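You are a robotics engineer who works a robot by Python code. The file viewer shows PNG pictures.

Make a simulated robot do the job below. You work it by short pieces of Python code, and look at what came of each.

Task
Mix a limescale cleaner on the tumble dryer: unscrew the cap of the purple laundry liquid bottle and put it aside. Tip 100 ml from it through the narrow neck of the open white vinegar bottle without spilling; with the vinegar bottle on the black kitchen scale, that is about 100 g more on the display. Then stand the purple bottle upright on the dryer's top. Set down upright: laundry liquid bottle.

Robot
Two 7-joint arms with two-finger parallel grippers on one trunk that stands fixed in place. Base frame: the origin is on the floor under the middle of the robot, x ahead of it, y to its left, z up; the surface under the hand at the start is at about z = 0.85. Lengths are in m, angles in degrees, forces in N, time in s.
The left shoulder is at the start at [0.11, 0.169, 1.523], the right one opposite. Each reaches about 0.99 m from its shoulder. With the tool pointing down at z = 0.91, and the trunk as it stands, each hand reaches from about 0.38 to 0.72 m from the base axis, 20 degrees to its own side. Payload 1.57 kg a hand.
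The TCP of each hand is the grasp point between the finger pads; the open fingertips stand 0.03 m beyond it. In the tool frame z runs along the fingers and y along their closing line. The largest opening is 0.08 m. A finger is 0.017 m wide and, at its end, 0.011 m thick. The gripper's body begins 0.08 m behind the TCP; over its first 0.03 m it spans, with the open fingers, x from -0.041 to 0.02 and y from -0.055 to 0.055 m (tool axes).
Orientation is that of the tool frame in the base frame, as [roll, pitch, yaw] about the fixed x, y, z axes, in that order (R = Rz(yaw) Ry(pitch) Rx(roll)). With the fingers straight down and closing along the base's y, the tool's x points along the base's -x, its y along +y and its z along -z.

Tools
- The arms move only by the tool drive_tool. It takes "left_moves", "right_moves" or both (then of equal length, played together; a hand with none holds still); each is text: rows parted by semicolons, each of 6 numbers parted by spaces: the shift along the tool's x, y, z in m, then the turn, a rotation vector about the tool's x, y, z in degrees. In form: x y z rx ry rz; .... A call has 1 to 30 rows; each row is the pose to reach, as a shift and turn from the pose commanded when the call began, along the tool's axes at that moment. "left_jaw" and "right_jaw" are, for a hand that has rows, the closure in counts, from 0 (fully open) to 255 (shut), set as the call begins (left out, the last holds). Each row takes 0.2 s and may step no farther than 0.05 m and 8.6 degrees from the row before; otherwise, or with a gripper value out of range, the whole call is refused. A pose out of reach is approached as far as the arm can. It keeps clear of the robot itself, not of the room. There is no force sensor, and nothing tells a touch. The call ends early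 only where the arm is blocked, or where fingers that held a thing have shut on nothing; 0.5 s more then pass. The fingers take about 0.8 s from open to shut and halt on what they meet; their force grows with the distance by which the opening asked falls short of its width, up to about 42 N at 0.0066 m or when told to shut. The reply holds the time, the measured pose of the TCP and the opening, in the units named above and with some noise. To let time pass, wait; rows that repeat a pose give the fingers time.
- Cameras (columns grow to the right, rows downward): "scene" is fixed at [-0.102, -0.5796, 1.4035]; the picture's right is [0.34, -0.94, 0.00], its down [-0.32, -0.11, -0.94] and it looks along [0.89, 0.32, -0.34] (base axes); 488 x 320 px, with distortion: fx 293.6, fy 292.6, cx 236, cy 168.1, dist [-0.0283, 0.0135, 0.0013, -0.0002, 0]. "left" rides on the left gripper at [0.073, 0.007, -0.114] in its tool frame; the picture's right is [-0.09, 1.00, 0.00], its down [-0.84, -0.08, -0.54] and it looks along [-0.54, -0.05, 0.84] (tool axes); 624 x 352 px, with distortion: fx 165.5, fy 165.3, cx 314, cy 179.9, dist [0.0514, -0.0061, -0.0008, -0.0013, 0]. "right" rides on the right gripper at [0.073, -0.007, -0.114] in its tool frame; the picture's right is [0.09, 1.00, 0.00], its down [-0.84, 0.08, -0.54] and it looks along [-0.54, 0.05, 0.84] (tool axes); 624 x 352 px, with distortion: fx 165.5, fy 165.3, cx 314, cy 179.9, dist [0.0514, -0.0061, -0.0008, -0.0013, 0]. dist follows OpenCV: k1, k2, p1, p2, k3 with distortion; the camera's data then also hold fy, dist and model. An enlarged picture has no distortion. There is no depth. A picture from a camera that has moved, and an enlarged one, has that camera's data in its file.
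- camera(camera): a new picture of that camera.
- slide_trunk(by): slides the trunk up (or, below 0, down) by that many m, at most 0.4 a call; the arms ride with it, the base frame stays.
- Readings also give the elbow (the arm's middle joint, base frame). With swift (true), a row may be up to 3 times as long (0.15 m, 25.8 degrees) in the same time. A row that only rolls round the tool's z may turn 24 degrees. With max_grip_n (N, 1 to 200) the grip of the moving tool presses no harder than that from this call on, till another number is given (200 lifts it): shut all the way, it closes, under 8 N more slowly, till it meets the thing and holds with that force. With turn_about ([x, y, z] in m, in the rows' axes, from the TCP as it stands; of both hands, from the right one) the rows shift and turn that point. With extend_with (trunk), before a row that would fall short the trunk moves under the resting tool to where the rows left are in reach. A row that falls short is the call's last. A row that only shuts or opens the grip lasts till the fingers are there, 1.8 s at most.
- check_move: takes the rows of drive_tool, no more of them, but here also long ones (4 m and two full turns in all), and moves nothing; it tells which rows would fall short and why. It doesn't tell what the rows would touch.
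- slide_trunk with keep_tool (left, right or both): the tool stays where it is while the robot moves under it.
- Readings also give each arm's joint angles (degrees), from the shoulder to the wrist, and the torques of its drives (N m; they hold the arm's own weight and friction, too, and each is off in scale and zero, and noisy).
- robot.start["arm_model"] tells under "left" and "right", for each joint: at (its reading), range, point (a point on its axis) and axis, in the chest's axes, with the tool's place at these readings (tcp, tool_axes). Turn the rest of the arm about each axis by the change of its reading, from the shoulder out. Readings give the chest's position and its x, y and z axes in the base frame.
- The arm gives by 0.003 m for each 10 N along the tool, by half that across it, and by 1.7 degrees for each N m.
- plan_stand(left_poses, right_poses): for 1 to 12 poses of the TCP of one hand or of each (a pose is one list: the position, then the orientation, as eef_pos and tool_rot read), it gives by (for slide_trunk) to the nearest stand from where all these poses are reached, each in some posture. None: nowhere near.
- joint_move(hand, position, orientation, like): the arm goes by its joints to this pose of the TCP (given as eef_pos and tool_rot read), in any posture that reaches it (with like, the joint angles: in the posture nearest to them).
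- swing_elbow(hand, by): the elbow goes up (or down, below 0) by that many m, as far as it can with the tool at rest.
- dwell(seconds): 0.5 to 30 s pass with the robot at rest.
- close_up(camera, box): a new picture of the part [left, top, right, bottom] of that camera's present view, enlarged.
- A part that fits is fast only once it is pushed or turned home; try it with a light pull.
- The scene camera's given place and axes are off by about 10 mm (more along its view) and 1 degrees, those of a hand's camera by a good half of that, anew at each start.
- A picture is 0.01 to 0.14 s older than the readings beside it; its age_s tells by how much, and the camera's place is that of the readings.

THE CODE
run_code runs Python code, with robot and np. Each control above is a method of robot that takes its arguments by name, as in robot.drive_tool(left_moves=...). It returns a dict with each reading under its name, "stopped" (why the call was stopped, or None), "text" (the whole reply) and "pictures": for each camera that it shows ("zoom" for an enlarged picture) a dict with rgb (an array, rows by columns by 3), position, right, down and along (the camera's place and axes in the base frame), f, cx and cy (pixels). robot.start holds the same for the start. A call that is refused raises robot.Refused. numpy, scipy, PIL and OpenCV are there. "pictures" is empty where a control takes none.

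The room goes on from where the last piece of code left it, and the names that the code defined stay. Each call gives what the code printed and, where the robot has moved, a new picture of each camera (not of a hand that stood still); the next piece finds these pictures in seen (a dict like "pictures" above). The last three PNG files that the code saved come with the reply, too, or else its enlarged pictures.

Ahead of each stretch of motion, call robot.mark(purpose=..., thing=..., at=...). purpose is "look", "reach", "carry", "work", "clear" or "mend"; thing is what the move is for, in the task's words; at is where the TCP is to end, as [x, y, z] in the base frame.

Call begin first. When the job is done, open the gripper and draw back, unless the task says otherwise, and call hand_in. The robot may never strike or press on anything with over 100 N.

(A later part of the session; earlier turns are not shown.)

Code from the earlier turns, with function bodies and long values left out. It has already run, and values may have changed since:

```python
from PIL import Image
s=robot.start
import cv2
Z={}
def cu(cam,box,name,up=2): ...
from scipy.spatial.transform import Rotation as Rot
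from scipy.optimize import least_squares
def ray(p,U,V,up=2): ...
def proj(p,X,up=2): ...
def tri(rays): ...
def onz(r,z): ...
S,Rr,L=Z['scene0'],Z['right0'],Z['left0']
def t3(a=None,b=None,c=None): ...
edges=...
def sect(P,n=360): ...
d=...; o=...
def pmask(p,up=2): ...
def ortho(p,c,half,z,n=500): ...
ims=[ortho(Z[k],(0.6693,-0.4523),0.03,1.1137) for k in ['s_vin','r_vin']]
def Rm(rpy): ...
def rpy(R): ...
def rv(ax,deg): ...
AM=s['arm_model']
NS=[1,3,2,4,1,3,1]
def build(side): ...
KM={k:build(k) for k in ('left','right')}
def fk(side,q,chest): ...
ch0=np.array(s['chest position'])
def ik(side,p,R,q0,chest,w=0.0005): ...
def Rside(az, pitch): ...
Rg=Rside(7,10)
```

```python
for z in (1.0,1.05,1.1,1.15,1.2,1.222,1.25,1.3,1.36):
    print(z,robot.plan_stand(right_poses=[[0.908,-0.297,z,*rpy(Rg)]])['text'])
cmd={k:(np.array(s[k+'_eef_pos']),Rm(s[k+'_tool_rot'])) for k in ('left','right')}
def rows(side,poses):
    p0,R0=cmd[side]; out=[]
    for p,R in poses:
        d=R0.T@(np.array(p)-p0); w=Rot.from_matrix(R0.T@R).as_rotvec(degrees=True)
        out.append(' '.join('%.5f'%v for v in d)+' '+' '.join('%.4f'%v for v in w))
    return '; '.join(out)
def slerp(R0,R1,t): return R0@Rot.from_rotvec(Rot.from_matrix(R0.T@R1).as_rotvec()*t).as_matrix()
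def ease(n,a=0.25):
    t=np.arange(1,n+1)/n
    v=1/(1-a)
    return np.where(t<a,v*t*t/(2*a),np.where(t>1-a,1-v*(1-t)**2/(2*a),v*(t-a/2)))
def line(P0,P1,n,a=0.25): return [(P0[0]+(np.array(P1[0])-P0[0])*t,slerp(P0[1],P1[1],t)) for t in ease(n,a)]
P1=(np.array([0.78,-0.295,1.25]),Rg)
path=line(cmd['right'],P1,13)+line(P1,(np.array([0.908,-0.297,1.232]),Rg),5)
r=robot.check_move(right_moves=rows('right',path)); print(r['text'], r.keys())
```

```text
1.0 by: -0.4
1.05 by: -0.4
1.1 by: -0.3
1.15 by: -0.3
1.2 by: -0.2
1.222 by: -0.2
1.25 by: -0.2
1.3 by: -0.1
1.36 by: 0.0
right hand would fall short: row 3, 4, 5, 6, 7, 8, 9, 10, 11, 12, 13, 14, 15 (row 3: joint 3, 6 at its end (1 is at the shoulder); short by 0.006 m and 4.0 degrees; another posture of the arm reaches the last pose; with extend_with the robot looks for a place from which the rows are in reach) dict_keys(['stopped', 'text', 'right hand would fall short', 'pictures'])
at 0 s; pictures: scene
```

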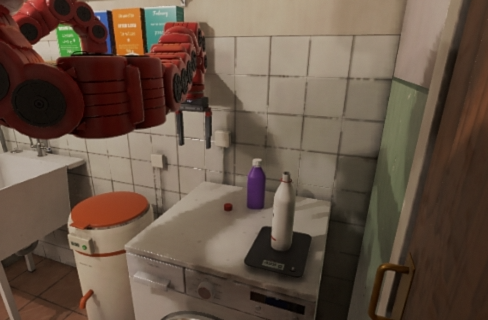

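```python
def wline(P0,P1,n,back=0.215,a=0.25):
    w0=P0[0]-back*P0[1][:,2]; w1=P1[0]-back*P1[1][:,2]
    return [(w+back*R[:,2],R) for w,R in line((w0,P0[1]),(w1,P1[1]),n,a)]
def sim(side,path,q,chest,pr=1):
    out=[]
    for i,(p,R) in enumerate(path):
        q,e,er=ik(side,p,R,np.array(q,float),chest); pts=fk(side,q,chest)[2]
        out.append(pts)
        if pr and (i%pr==0 or i==len(path)-1): print(i+1,np.round(p,3),np.round(q),round(e,4),round(er,1),'elbow',np.round(pts[9],3),'low',np.round(pts[np.argmin(pts[:,2])],3))
    return q,out
for back in (0.215,0.28):
  for x in (0.78,0.81):
    P1=(np.array([x,-0.30,1.26]),Rg)
    path=wline(cmd['right'],P1,14,back)+line(P1,(np.array([0.908,-0.297,1.252]),Rg),5)
    print(back,x,robot.check_move(right_moves=rows('right',path))['text'])
q,_=sim('right',path,s['right_joint angles'],ch0)
```

```text
0.215 0.78 every row is in reach
0.215 0.81 every row is in reach
0.28 0.78 every row is in reach
0.28 0.81 every row is in reach
1 [ 0.658 -0.172  1.185] [ 49.  30. -33.   7.   0. -39.  16.] 0.0 0.0 elbow [ 0.469 -0.226  1.403] low [ 0.655 -0.171  1.34 ]
2 [ 0.669 -0.177  1.179] [ 51.  30. -34.   7.  -2. -38.  15.] 0.0 0.0 elbow [ 0.465 -0.229  1.396] low [ 0.657 -0.178  1.334]
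3 [ 0.687 -0.187  1.172] [ 55.  29. -35.   7.  -6. -36.  13.] 0.0 0.0 elbow [ 0.458 -0.236  1.385] low [ 0.661 -0.188  1.325]
4 [ 0.711 -0.199  1.166] [ 54.  24. -36.  10. -20. -35.   6.] 0.0001 0.1 elbow [ 0.452 -0.227  1.352] low [ 0.29  -0.266  1.313]
5 [ 0.735 -0.211  1.164] [ 53.  21. -36.  11. -28. -33.  -1.] 0.0001 0.0 elbow [ 0.446 -0.22   1.327] low [ 0.283 -0.251  1.289]
6 [ 0.756 -0.224  1.166] [ 53.  19. -36.  13. -31. -31.  -7.] 0.0 0.0 elbow [ 0.44  -0.218  1.31 ] low [ 0.276 -0.243  1.274]
7 [ 0.775 -0.236  1.173] [ 54.  18. -36.  13. -32. -28. -12.] 0.0 0.0 elbow [ 0.434 -0.219  1.296] low [ 0.269 -0.237  1.263]
8 [ 0.79  -0.248  1.184] [ 55.  16. -36.  14. -30. -25. -18.] 0.0 0.0 elbow [ 0.429 -0.222  1.283] low [ 0.319 -0.22   1.253]
9 [ 0.802 -0.26   1.198] [ 56.  15. -36.  14. -27. -23. -24.] 0.0 0.0 elbow [ 0.423 -0.227  1.272] low [ 0.313 -0.219  1.244]
10 [ 0.809 -0.272  1.215] [ 58.  14. -36.  15. -21. -21. -30.] 0.0 0.0 elbow [ 0.417 -0.231  1.262] low [ 0.307 -0.218  1.237]
11 [ 0.813 -0.284  1.233] [ 60.  13. -36.  15. -14. -19. -38.] 0.0 0.0 elbow [ 0.411 -0.237  1.253] low [ 0.301 -0.217  1.231]
12 [ 0.812 -0.293  1.248] [ 61.  12. -36.  15.  -8. -18. -44.] 0.0 0.0 elbow [ 0.407 -0.241  1.246] low [ 0.297 -0.217  1.226]
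13 [ 0.811 -0.298  1.257] [ 62.  12. -36.  15.  -4. -17. -49.] 0.0 0.0 elbow [ 0.404 -0.243  1.242] low [ 0.295 -0.217  1.224]
14 [ 0.81 -0.3   1.26] [ 63.  12. -36.  15.  -2. -17. -50.] 0.0 0.0 elbow [ 0.403 -0.244  1.241] low [ 0.294 -0.217  1.223]
15 [ 0.82  -0.3    1.259] [ 62.  13. -34.  14.   0. -16. -47.] 0.0 0.0 elbow [ 0.409 -0.254  1.241] low [ 0.299 -0.229  1.225]
16 [ 0.846 -0.299  1.257] [ 58.  16. -30.  12.   8. -14. -42.] 0.0 0.0 elbow [ 0.425 -0.274  1.244] low [ 0.313 -0.254  1.233]
17 [ 0.872 -0.298  1.255] [ 52.  19. -24.  10.  16. -11. -39.] 0.0 0.0 elbow [ 0.444 -0.288  1.254] low [ 0.388 -0.278  1.246]
18 [ 0.898 -0.297  1.253] [ 44.  22. -19.   8.  27.  -9. -42.] 0.0001 0.0 elbow [ 0.465 -0.296  1.267] low [ 0.409 -0.286  1.263]
19 [ 0.908 -0.297  1.252] [ 40.  23. -16.   7.  34.  -9. -45.] 0.0 0.0 elbow [ 0.474 -0.297  1.274] low [ 0.418 -0.287  1.271]
at 0 s; pictures: scene
```

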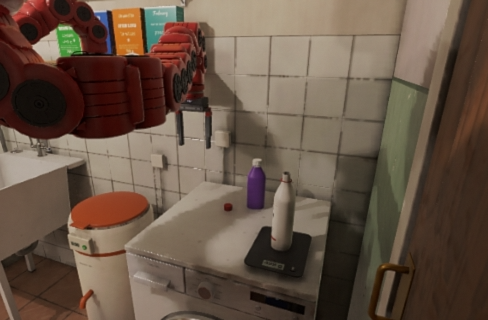

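```python
import time
def zoom_at(cam,X,zf=5.0,full=None):
    full=full or robot.camera(camera=cam)['pictures'][cam]
    H,W=full['rgb'].shape[:2]
    u,v=proj(full,X,up=1)[0]
    w,h=W/zf/2,H/zf/2
    u=np.clip(u,w,W-w);v=np.clip(v,h,H-h)
    return robot.close_up(camera=cam,box=[int(u-w),int(v-h),int(u+w),int(v+h)])['pictures']['zoom']
def mosaic(cam,F,nx,ny):
    full=robot.camera(camera=cam)['pictures'][cam]
    H,W=full['rgb'].shape[:2]
    k=F/full['f']; OW,OH=int(W*k),int(H*k); cx,cy=full['cx']*k,full['cy']*k
    acc=np.zeros((OH,OW,3),np.float32); wt=np.zeros((OH,OW),np.float32)
    for i in range(nx):
        for j in range(ny):
            b=[max(0,int(W*i/nx)-6),max(0,int(H*j/ny)-4),min(W,int(W*(i+1)/nx)+6),min(H,int(H*(j+1)/ny)+4)]
            p=robot.close_up(camera=cam,box=b)['pictures']['zoom']
            a=F/p['f']; M=np.array([[a,0,cx-a*p['cx']],[0,a,cy-a*p['cy']]])
            m=cv2.warpAffine(np.pad(np.ones((p['rgb'].shape[0]-4,p['rgb'].shape[1]-4),np.float32),2),M,(OW,OH))
            acc+=cv2.warpAffine(p['rgb'].astype(np.float32),M,(OW,OH),flags=cv2.INTER_CUBIC,borderMode=cv2.BORDER_REPLICATE)*m[...,None]; wt+=m
    rgb=np.clip(acc/np.maximum(wt,1e-3)[...,None],0,255).astype(np.uint8)
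    return dict(rgb=rgb,f=F,cx=cx,cy=cy,**{a:p[a] for a in ('position','right','down','along')})
t=time.time()
M={}
M['s0']=mosaic('scene',900,3,3); print(time.time()-t)
M['r0']=mosaic('right',500,3,3); M['l0']=mosaic('left',500,3,3); print(time.time()-t)
for k in M: Image.fromarray(M[k]['rgb']).save('m_'+k+'.png')
Z['s_fing0']=zoom_at('scene',np.array([0.654,-0.17,1.2]),6)
P1=(np.array([0.80,-0.305,1.235]),Rg)
path=wline(cmd['right'],P1,14,0.23)+line(P1,(np.array([0.912,-0.297,1.215]),Rg),5)
print(robot.check_move(right_moves=rows('right',path))['text'])
```

```text
8.256628036499023
27.882068395614624
every row is in reach
at 0 s; pictures: scene, m_s0.png, m_r0.png, m_l0.png
```

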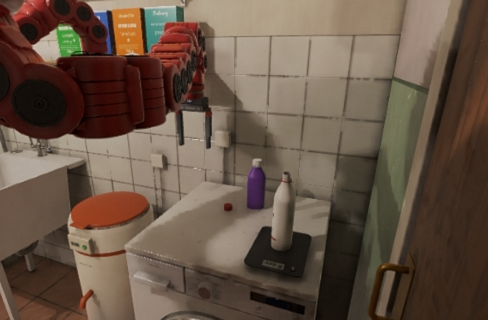

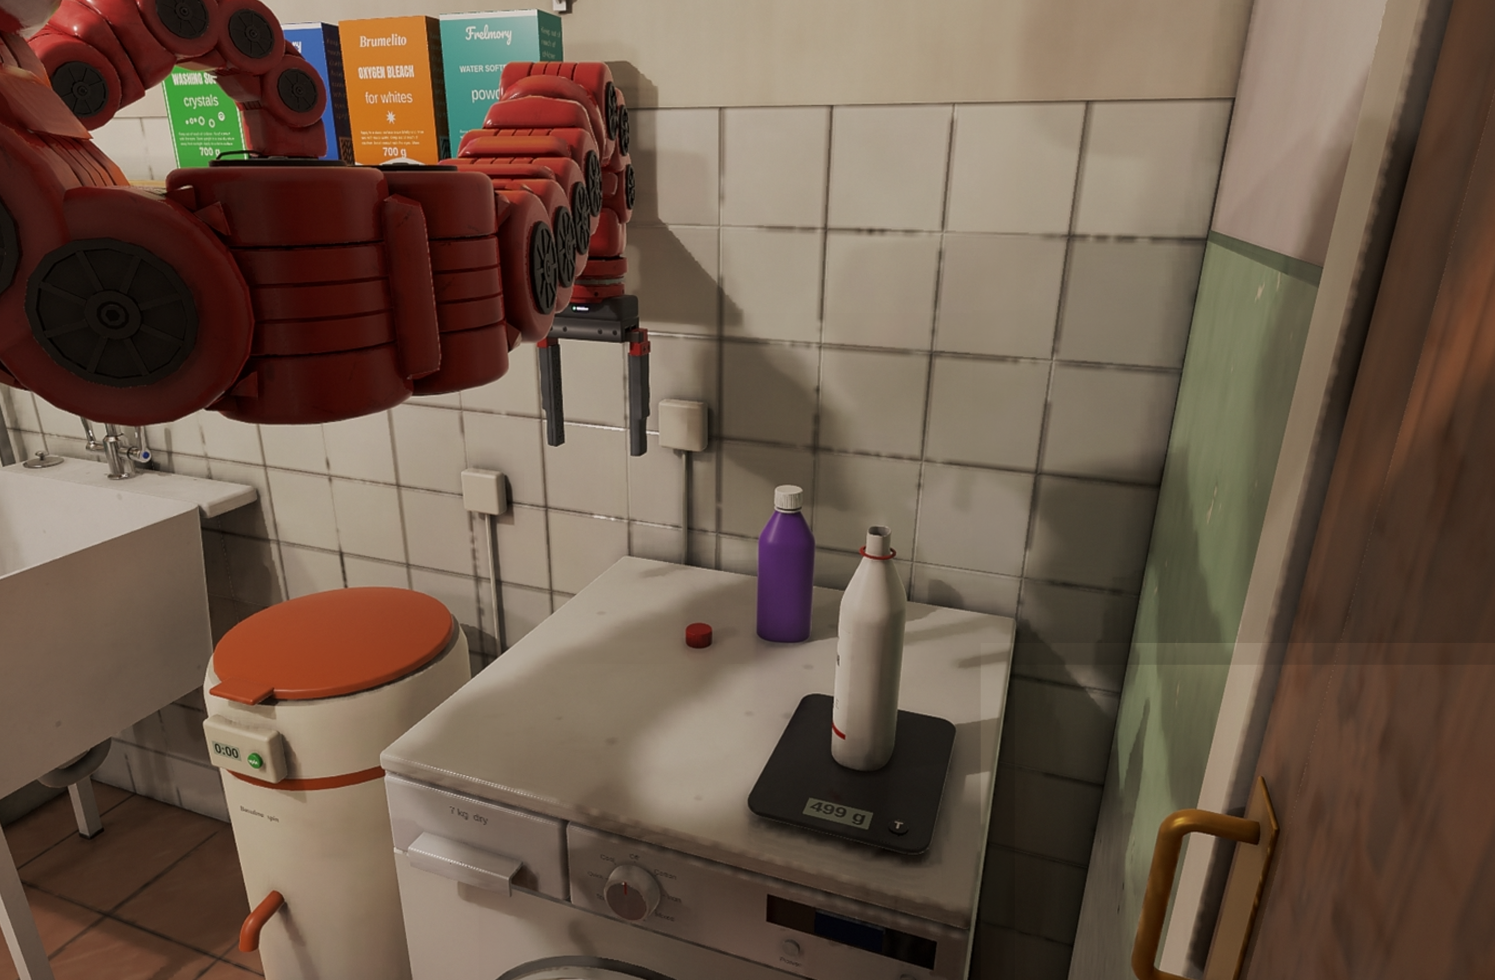

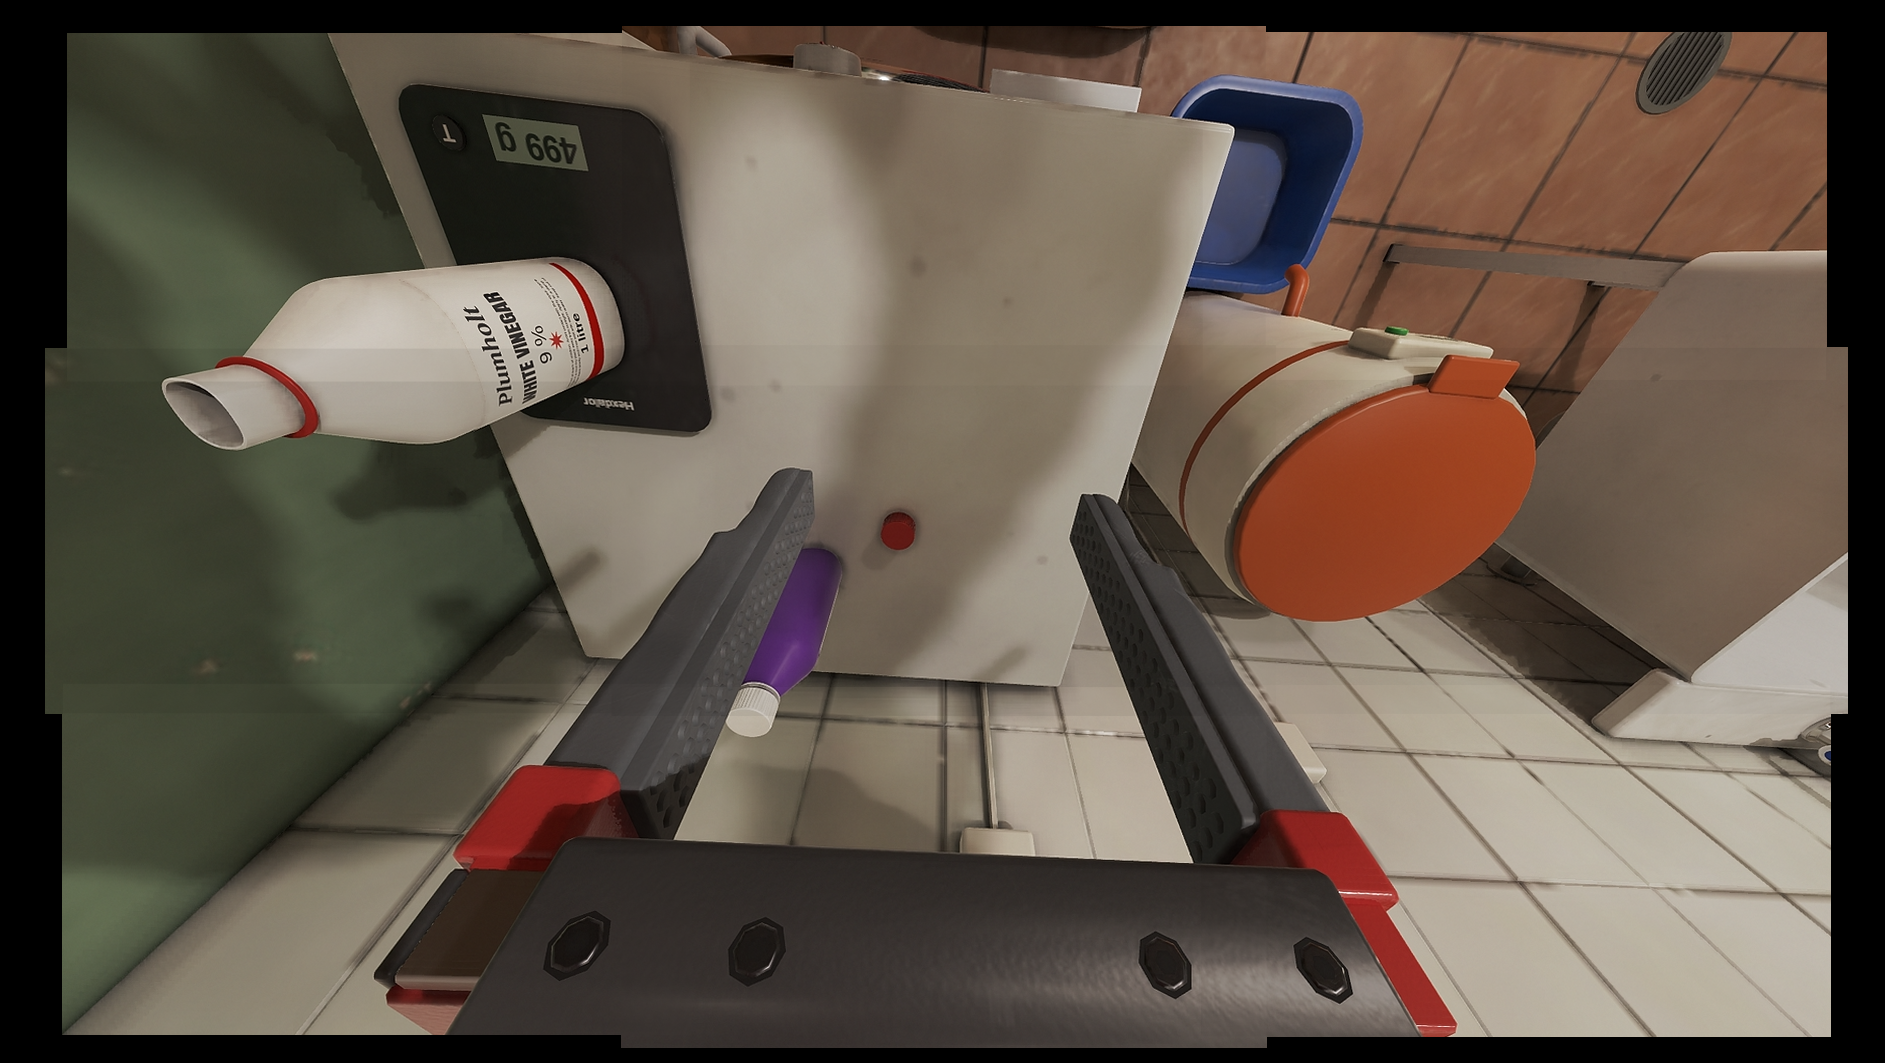

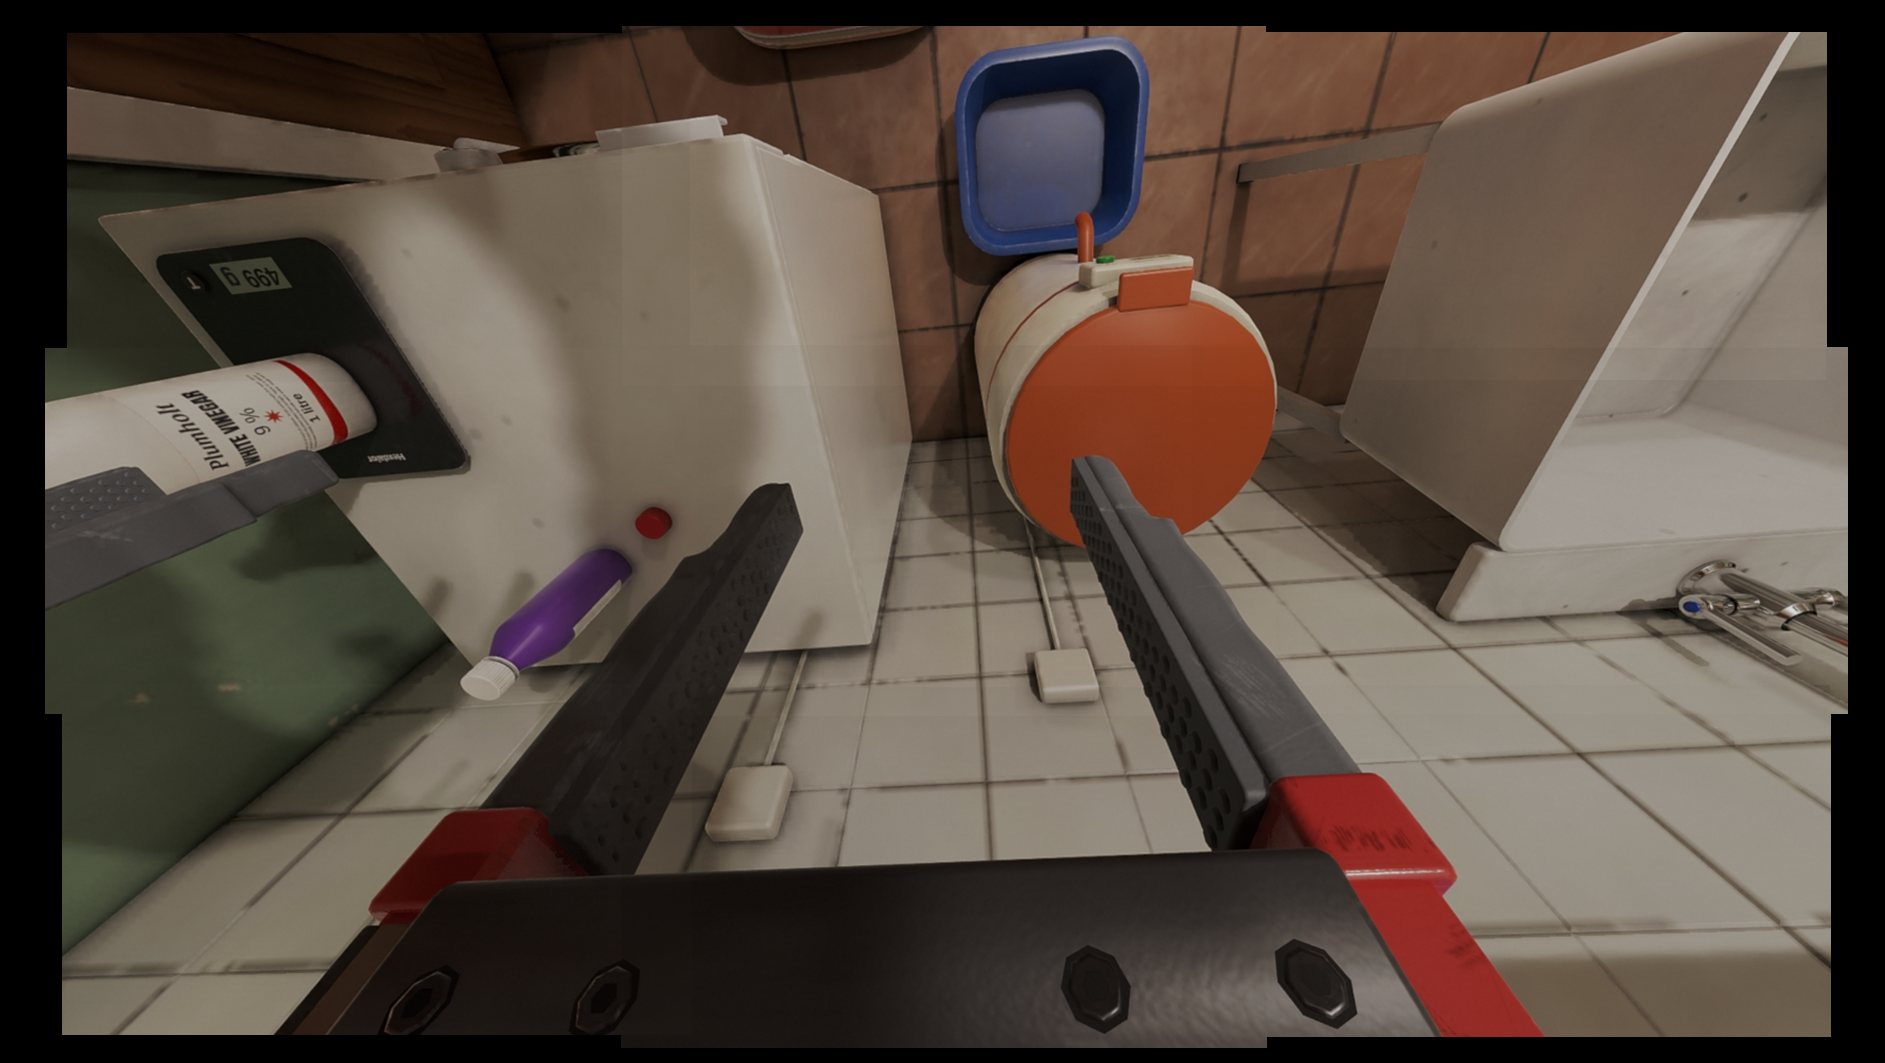

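```python
LOG=[]
def state(r,sides=('left','right')):
    global last
    last=r; LOG.append({k:v for k,v in r.items() if k not in('pictures',)})
    print('t',r['clock'],'stopped',r['stopped'],'chest',r['chest position'])
    for k in sides:
        p=np.array(r[k+'_eef_pos']);R=Rm(r[k+'_tool_rot'])
        print(k,p,r[k+'_tool_rot'],'open',r[k+'_opening'],'err mm',np.round((p-cmd[k][0])*1e3,1),'deg',np.round(Rot.from_matrix(R@cmd[k][1].T).as_rotvec(degrees=True),2))
        print('   q',r[k+'_joint angles'],'tau',r[k+'_joint torques'],'elbow',r[k+'_elbow'])
def go(left=None,right=None,quiet=False,**kw):
    global last
    a={}
    if left: a['left_moves']=rows('left',left)
    if right: a['right_moves']=rows('right',right)
    r=robot.drive_tool(**a,**kw)
    if left: cmd['left']=(np.array(left[-1][0]),left[-1][1])
    if right: cmd['right']=(np.array(right[-1][0]),right[-1][1])
    last=r
    if r['stopped'] or 'short' in r['text']: print('!!!',r['text'])
    if not quiet: state(r,[k for k,v in (('left',left),('right',right)) if v])
    return r
def chk(left=None,right=None):
    a={}
    if left: a['left_moves']=rows('left',left)
    if right: a['right_moves']=rows('right',right)
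    return robot.check_move(**a)['text']
robot.mark(purpose='reach',thing='purple laundry liquid bottle',at=[0.906,-0.297,0.962])
P1=(np.array([0.80,-0.307,1.235]),Rg)
r=go(right=wline(cmd['right'],P1,14,0.23))
print(r['text'])
p,R,pts=fk('right',r['right_joint angles'],np.array(r['chest position']));print(p,rpy(R));print(pts)
```

```text
t 4.4 stopped None chest [0.0045, -0.0009, 1.4384]
right [ 0.7994 -0.305   1.2361] [179.5, 80.1, -173.5] open 0.0799 err mm [-0.6  2.   1.1] deg [ 0.1  -0.09 -0.01]
   q [50.2, 11.0, -27.7, 19.7, 7.8, -19.4, -50.5] tau [0.19, 12.14, -8.98, 1.28, 1.0, 0.7, 0.15] elbow [0.3998, -0.2361, 1.2087]
clock: 4.4
left_eef_pos: [0.6548, 0.1691, 1.2698]
left_tool_rot: [179.9, -0.1, -180.0]
left_opening: 0.0797
left_joint angles: [47.5, 37.2, -29.2, 4.7, 21.0, -39.6, 19.6]
left_joint torques: [0.34, 9.44, 3.32, 2.55, 0.04, -0.14, -0.05]
left_elbow: [0.471, 0.2332, 1.4878]
right_eef_pos: [0.7994, -0.305, 1.2361]
right_tool_rot: [179.5, 80.1, -173.5]
right_opening: 0.0799
right_joint angles: [50.2, 11.0, -27.7, 19.7, 7.8, -19.4, -50.5]
right_joint torques: [0.19, 12.14, -8.98, 1.28, 1.0, 0.7, 0.15]
right_elbow: [0.3998, -0.2361, 1.2087]
right joints allow a turn about the tool's z of: [230.0, -150.0]
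trunk travel left (down, up): [-0.837, 0.053]
chest position: [0.0045, -0.0009, 1.4384]
chest axes: [[1.0, 0.0, -0.0031], [0.0, 1.0, 0.0001], [0.0031, -0.0001, 1.0]]
[ 0.7954 -0.3052  1.2375] [ 179.2785   80.2103 -173.5802]
[[ 0.1097 -0.1703  1.5239]
 [ 0.1097 -0.1704  1.4389]
 [ 0.1167 -0.1788  1.3824]
 [ 0.1305 -0.1954  1.3291]
 [ 0.1506 -0.2194  1.2808]
 [ 0.1889 -0.2236  1.2381]
 [ 0.237  -0.207   1.2106]
 [ 0.2924 -0.2038  1.1954]
 [ 0.3489 -0.2144  1.1941]
 [ 0.3999 -0.2377  1.2069]
 [ 0.4395 -0.2709  1.2323]
 [ 0.4771 -0.3022  1.2564]
 [ 0.5283 -0.3239  1.2713]
 [ 0.5852 -0.3316  1.274 ]
 [ 0.6438 -0.3242  1.2638]]
at 4 s; pictures: scene, right
```

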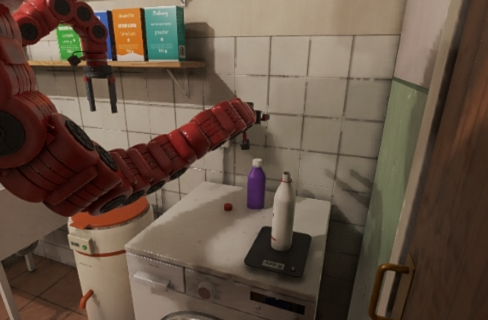

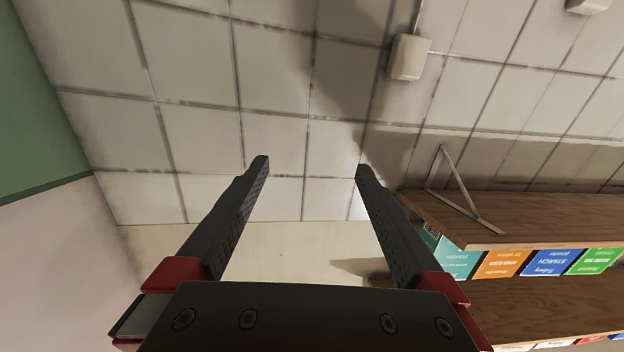

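```python
def show(p,name,up=2,pts=None):
    im=cv2.resize(p['rgb'],None,fx=up,fy=up,interpolation=cv2.INTER_LANCZOS4) if up!=1 else p['rgb'].copy()
    if pts is not None:
        for u,v in proj(p,pts,up):
            if abs(u)<1e4 and abs(v)<1e4: cv2.circle(im,(int(round(u*16)),int(round(v*16))),24,(0,255,0),-1,cv2.LINE_AA,4)
    Image.fromarray(im).save(name+'.png')
def meas(side,r=None):
    r=r or last
    return np.array(r[side+'_eef_pos']),Rm(r[side+'_tool_rot'])
POSE={'r0':meas('right',s),'l0':meas('left',s),'r1':meas('right')}
p,R=meas('right')
Z['s_hand1']=zoom_at('scene',p-0.08*R[:,2]+0.02*R[:,0],5)
tp=np.array([[0.073,-0.007,-0.114],[0.093,-0.007,-0.114],[0.0085,-0.051,0.03],[-0.0085,-0.051,0.03]])
show(Z['s_hand1'],'a',pts=tp@R.T+p)
p,R=POSE['r0']
tp=np.array([[x,y,0.03] for x in(-.0085,.0085) for y in (-.051,-.04,.04,.051)])
show(Z['s_fing0'],'b',pts=tp@R.T+p)
M['r1']=mosaic('right',500,3,3)
```

```text
at 4 s; pictures: a.png, b.png
```

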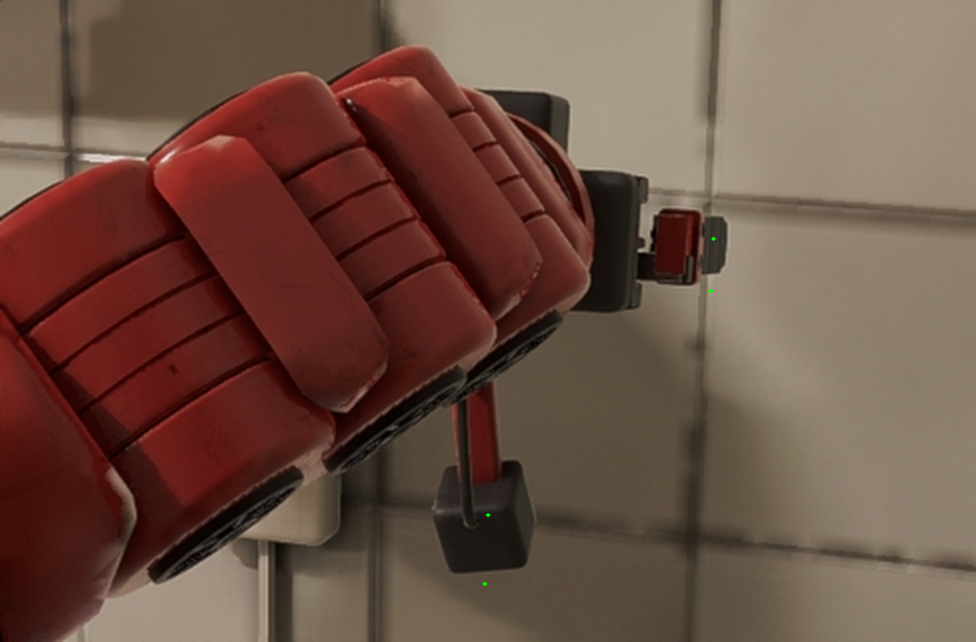

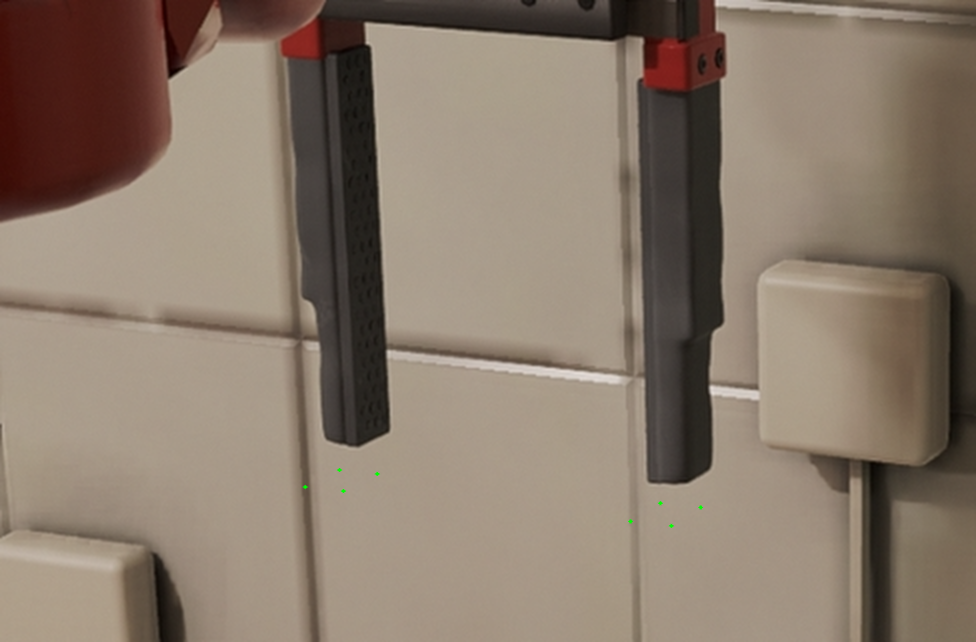

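```python
r=robot.slide_trunk(by=-0.27)
for k in cmd: cmd[k]=(cmd[k][0]+[0,0,-0.27],cmd[k][1])
state(r)
POSE['r2']=meas('right');POSE['l2']=meas('left')
M['r2']=mosaic('right',500,3,3);M['l2']=mosaic('left',500,3,3);M['s2']=mosaic('scene',900,3,3)
for k in ('r2','l2','s2'): Image.fromarray(M[k]['rgb']).save('m_'+k+'.png')
```

```text
t 7.9 stopped None chest [0.0041, -0.0011, 1.1677]
left [0.6548 0.1701 1.0009] [179.9, -0.1, -180.0] open 0.0797 err mm [-0.1  1.1  1. ] deg [-0.   0.1 -0. ]
   q [47.3, 37.3, -29.1, 4.7, 21.2, -39.6, 19.6] tau [0.01, 9.27, 3.35, 3.23, -0.04, -0.27, -0.07] elbow [0.4712, 0.2355, 1.2163]
right [ 0.8003 -0.3072  0.9654] [179.3, 80.0, -173.7] open 0.0799 err mm [ 0.3 -0.2  0.4] deg [ 0.12  0.01 -0.01]
   q [50.5, 11.1, -27.8, 19.6, 7.8, -19.3, -50.4] tau [-0.63, 12.05, -8.64, 1.48, 1.18, 0.75, 0.05] elbow [0.3996, -0.2395, 0.9378]
at 8 s; pictures: scene, right, left, m_r2.png, m_l2.png, m_s2.png
```

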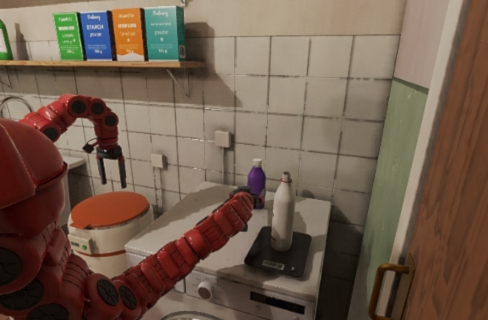

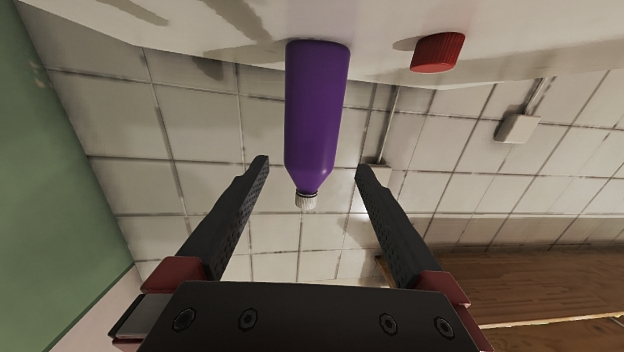

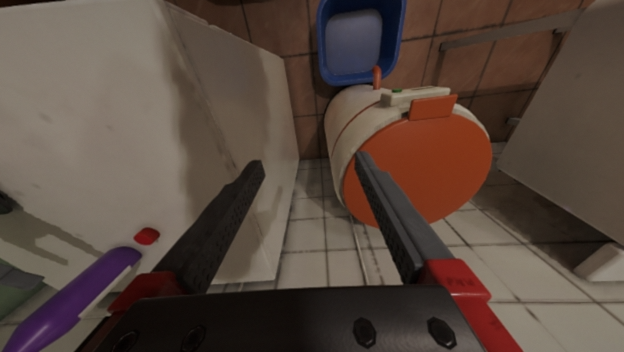

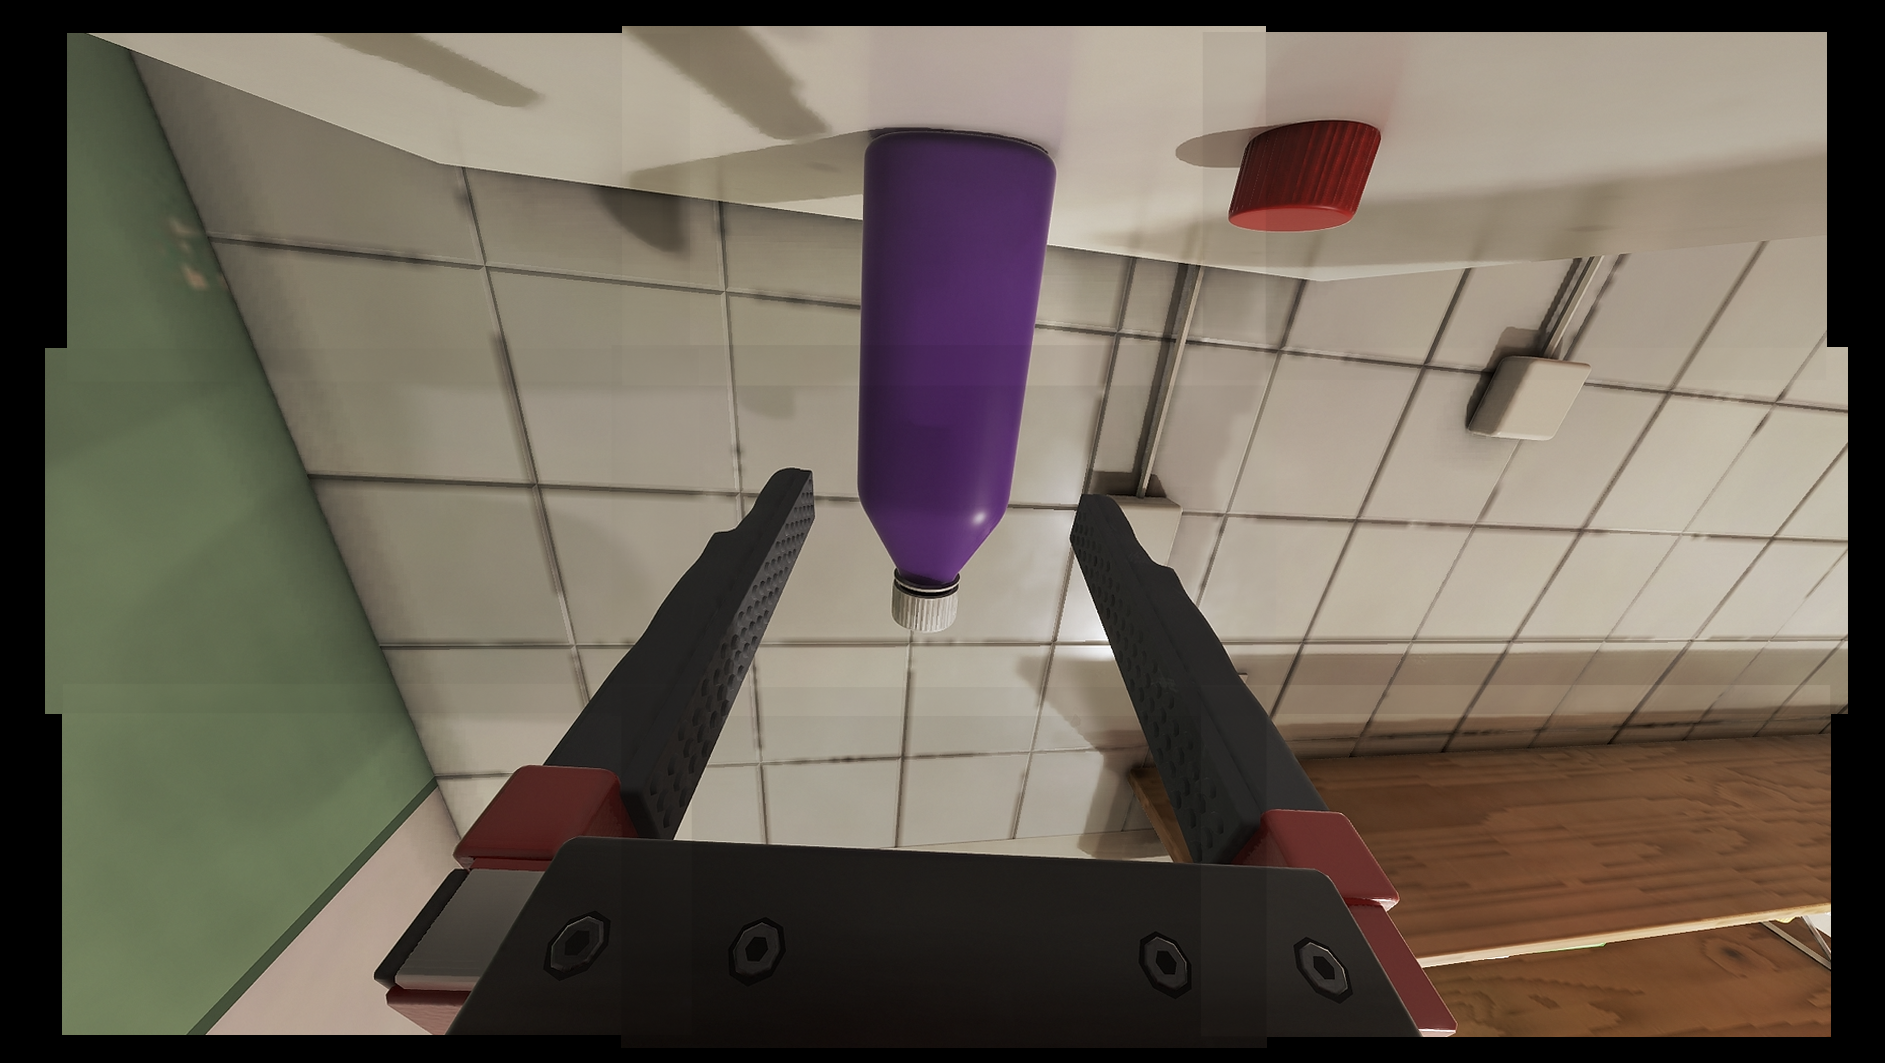

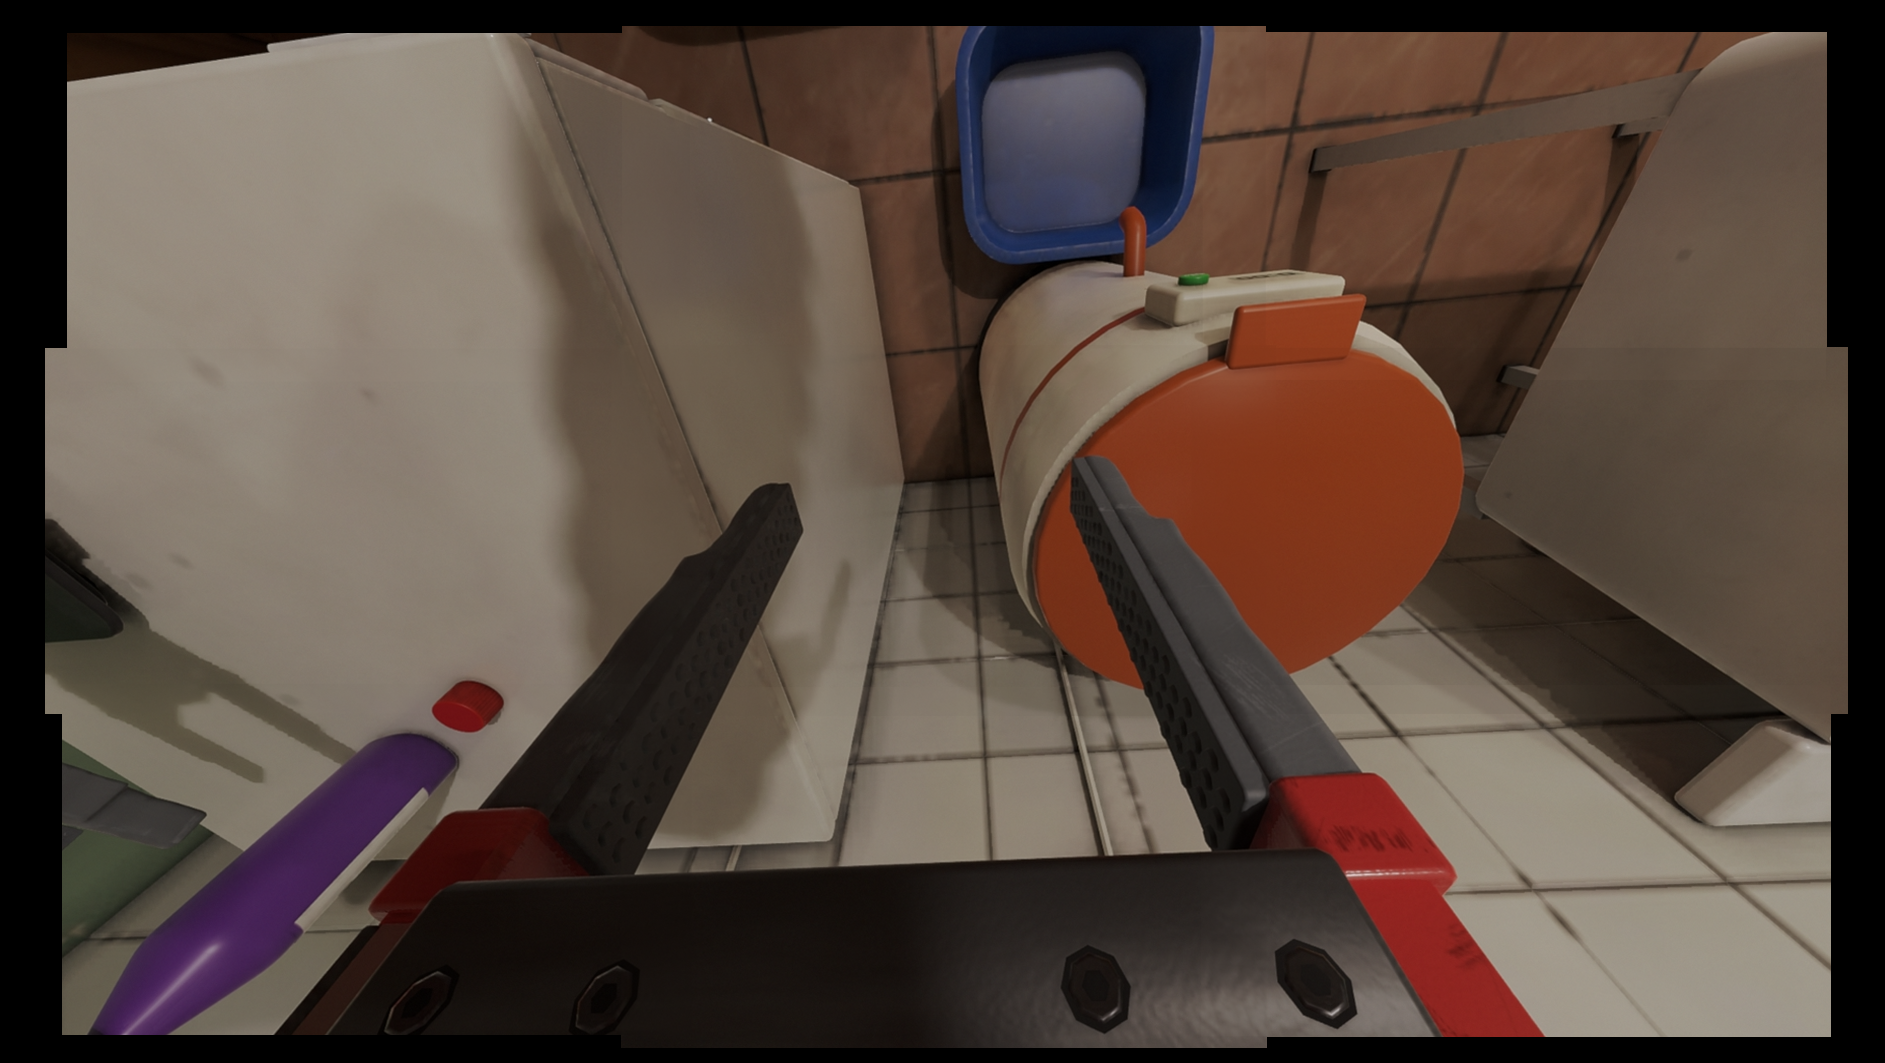

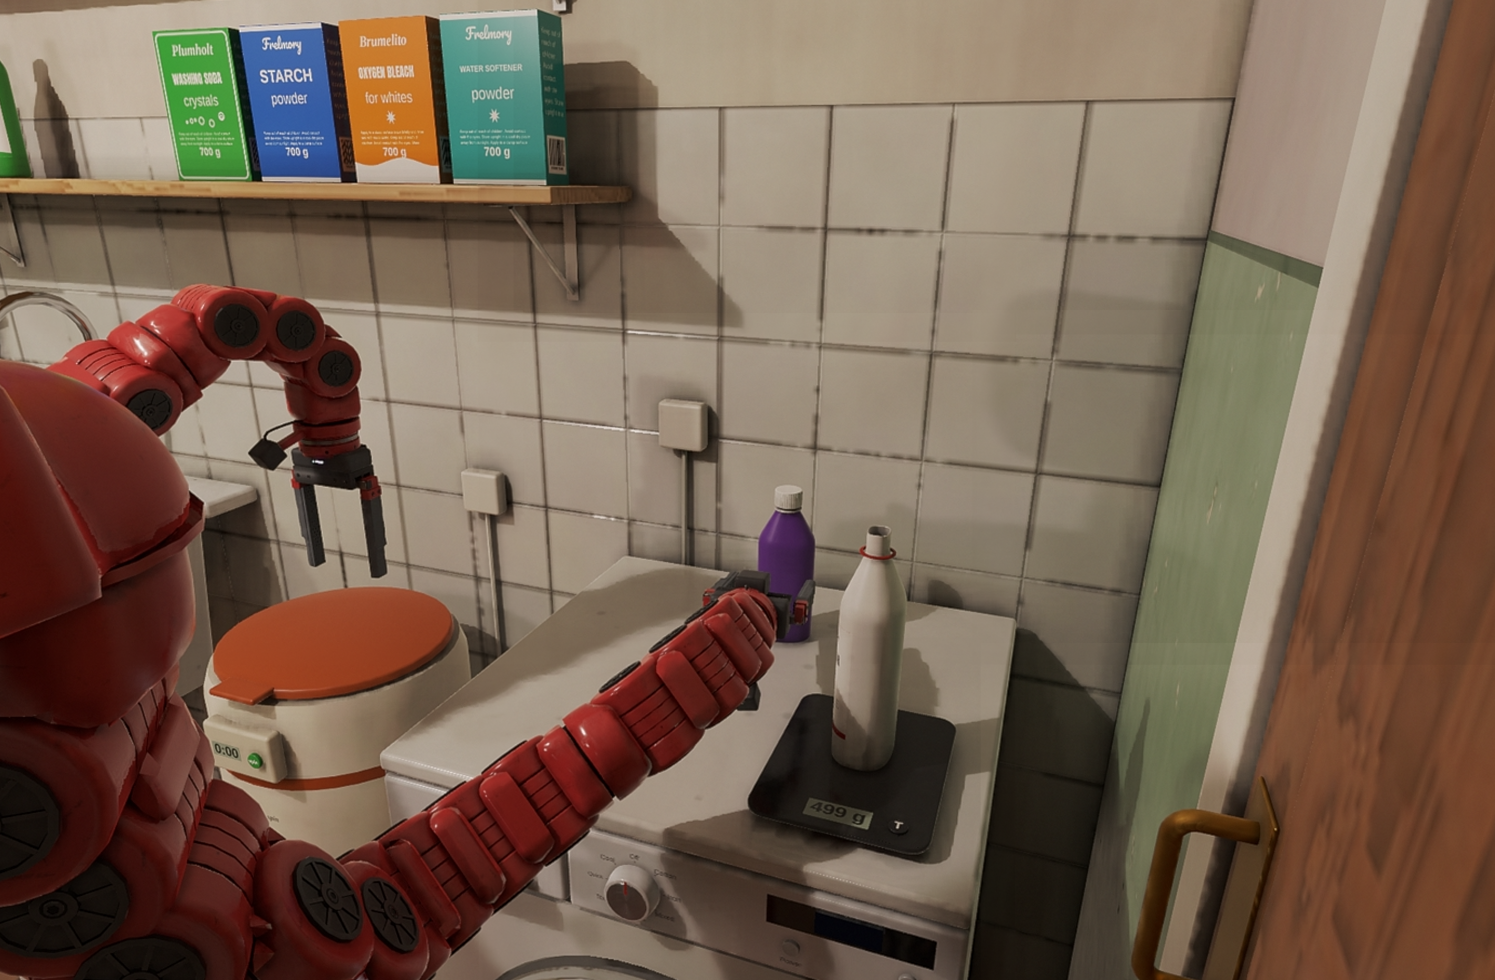

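```python
Image.fromarray(M['r1']['rgb']).save('m_r1.png')
p,R=POSE['l2']
Z['s_lf2']=zoom_at('scene',p-0.03*R[:,2],6)
show(Z['s_lf2'],'b',pts=tp@R.T+p)
for k in ('r0','r1','r2','l0','l2'):
    p,R=POSE[k]; m=M[k]
    print(k,R.T@(m['position']-p),R.T@m['right'],R.T@m['along'])
```

```text
r0 [ 0.0722 -0.0067 -0.1135] [ 0.0944  0.9955 -0.0006] [-0.5404  0.0518  0.8399]
r1 [ 0.0733 -0.0084 -0.1127] [ 0.0921  0.9958 -0.0026] [-0.5394  0.0521  0.8405]
r2 [ 0.0725 -0.0059 -0.1136] [ 0.0919  0.9958 -0.0009] [-0.5416  0.0508  0.8391]
l0 [ 0.0728  0.0063 -0.1158] [-0.0918  0.9958  0.0022] [-0.5387 -0.0516  0.8409]
l2 [ 0.0748  0.0064 -0.1145] [-0.0924  0.9957  0.0032] [-0.5417 -0.053   0.8389]
at 8 s; pictures: m_r1.png, b.png
```

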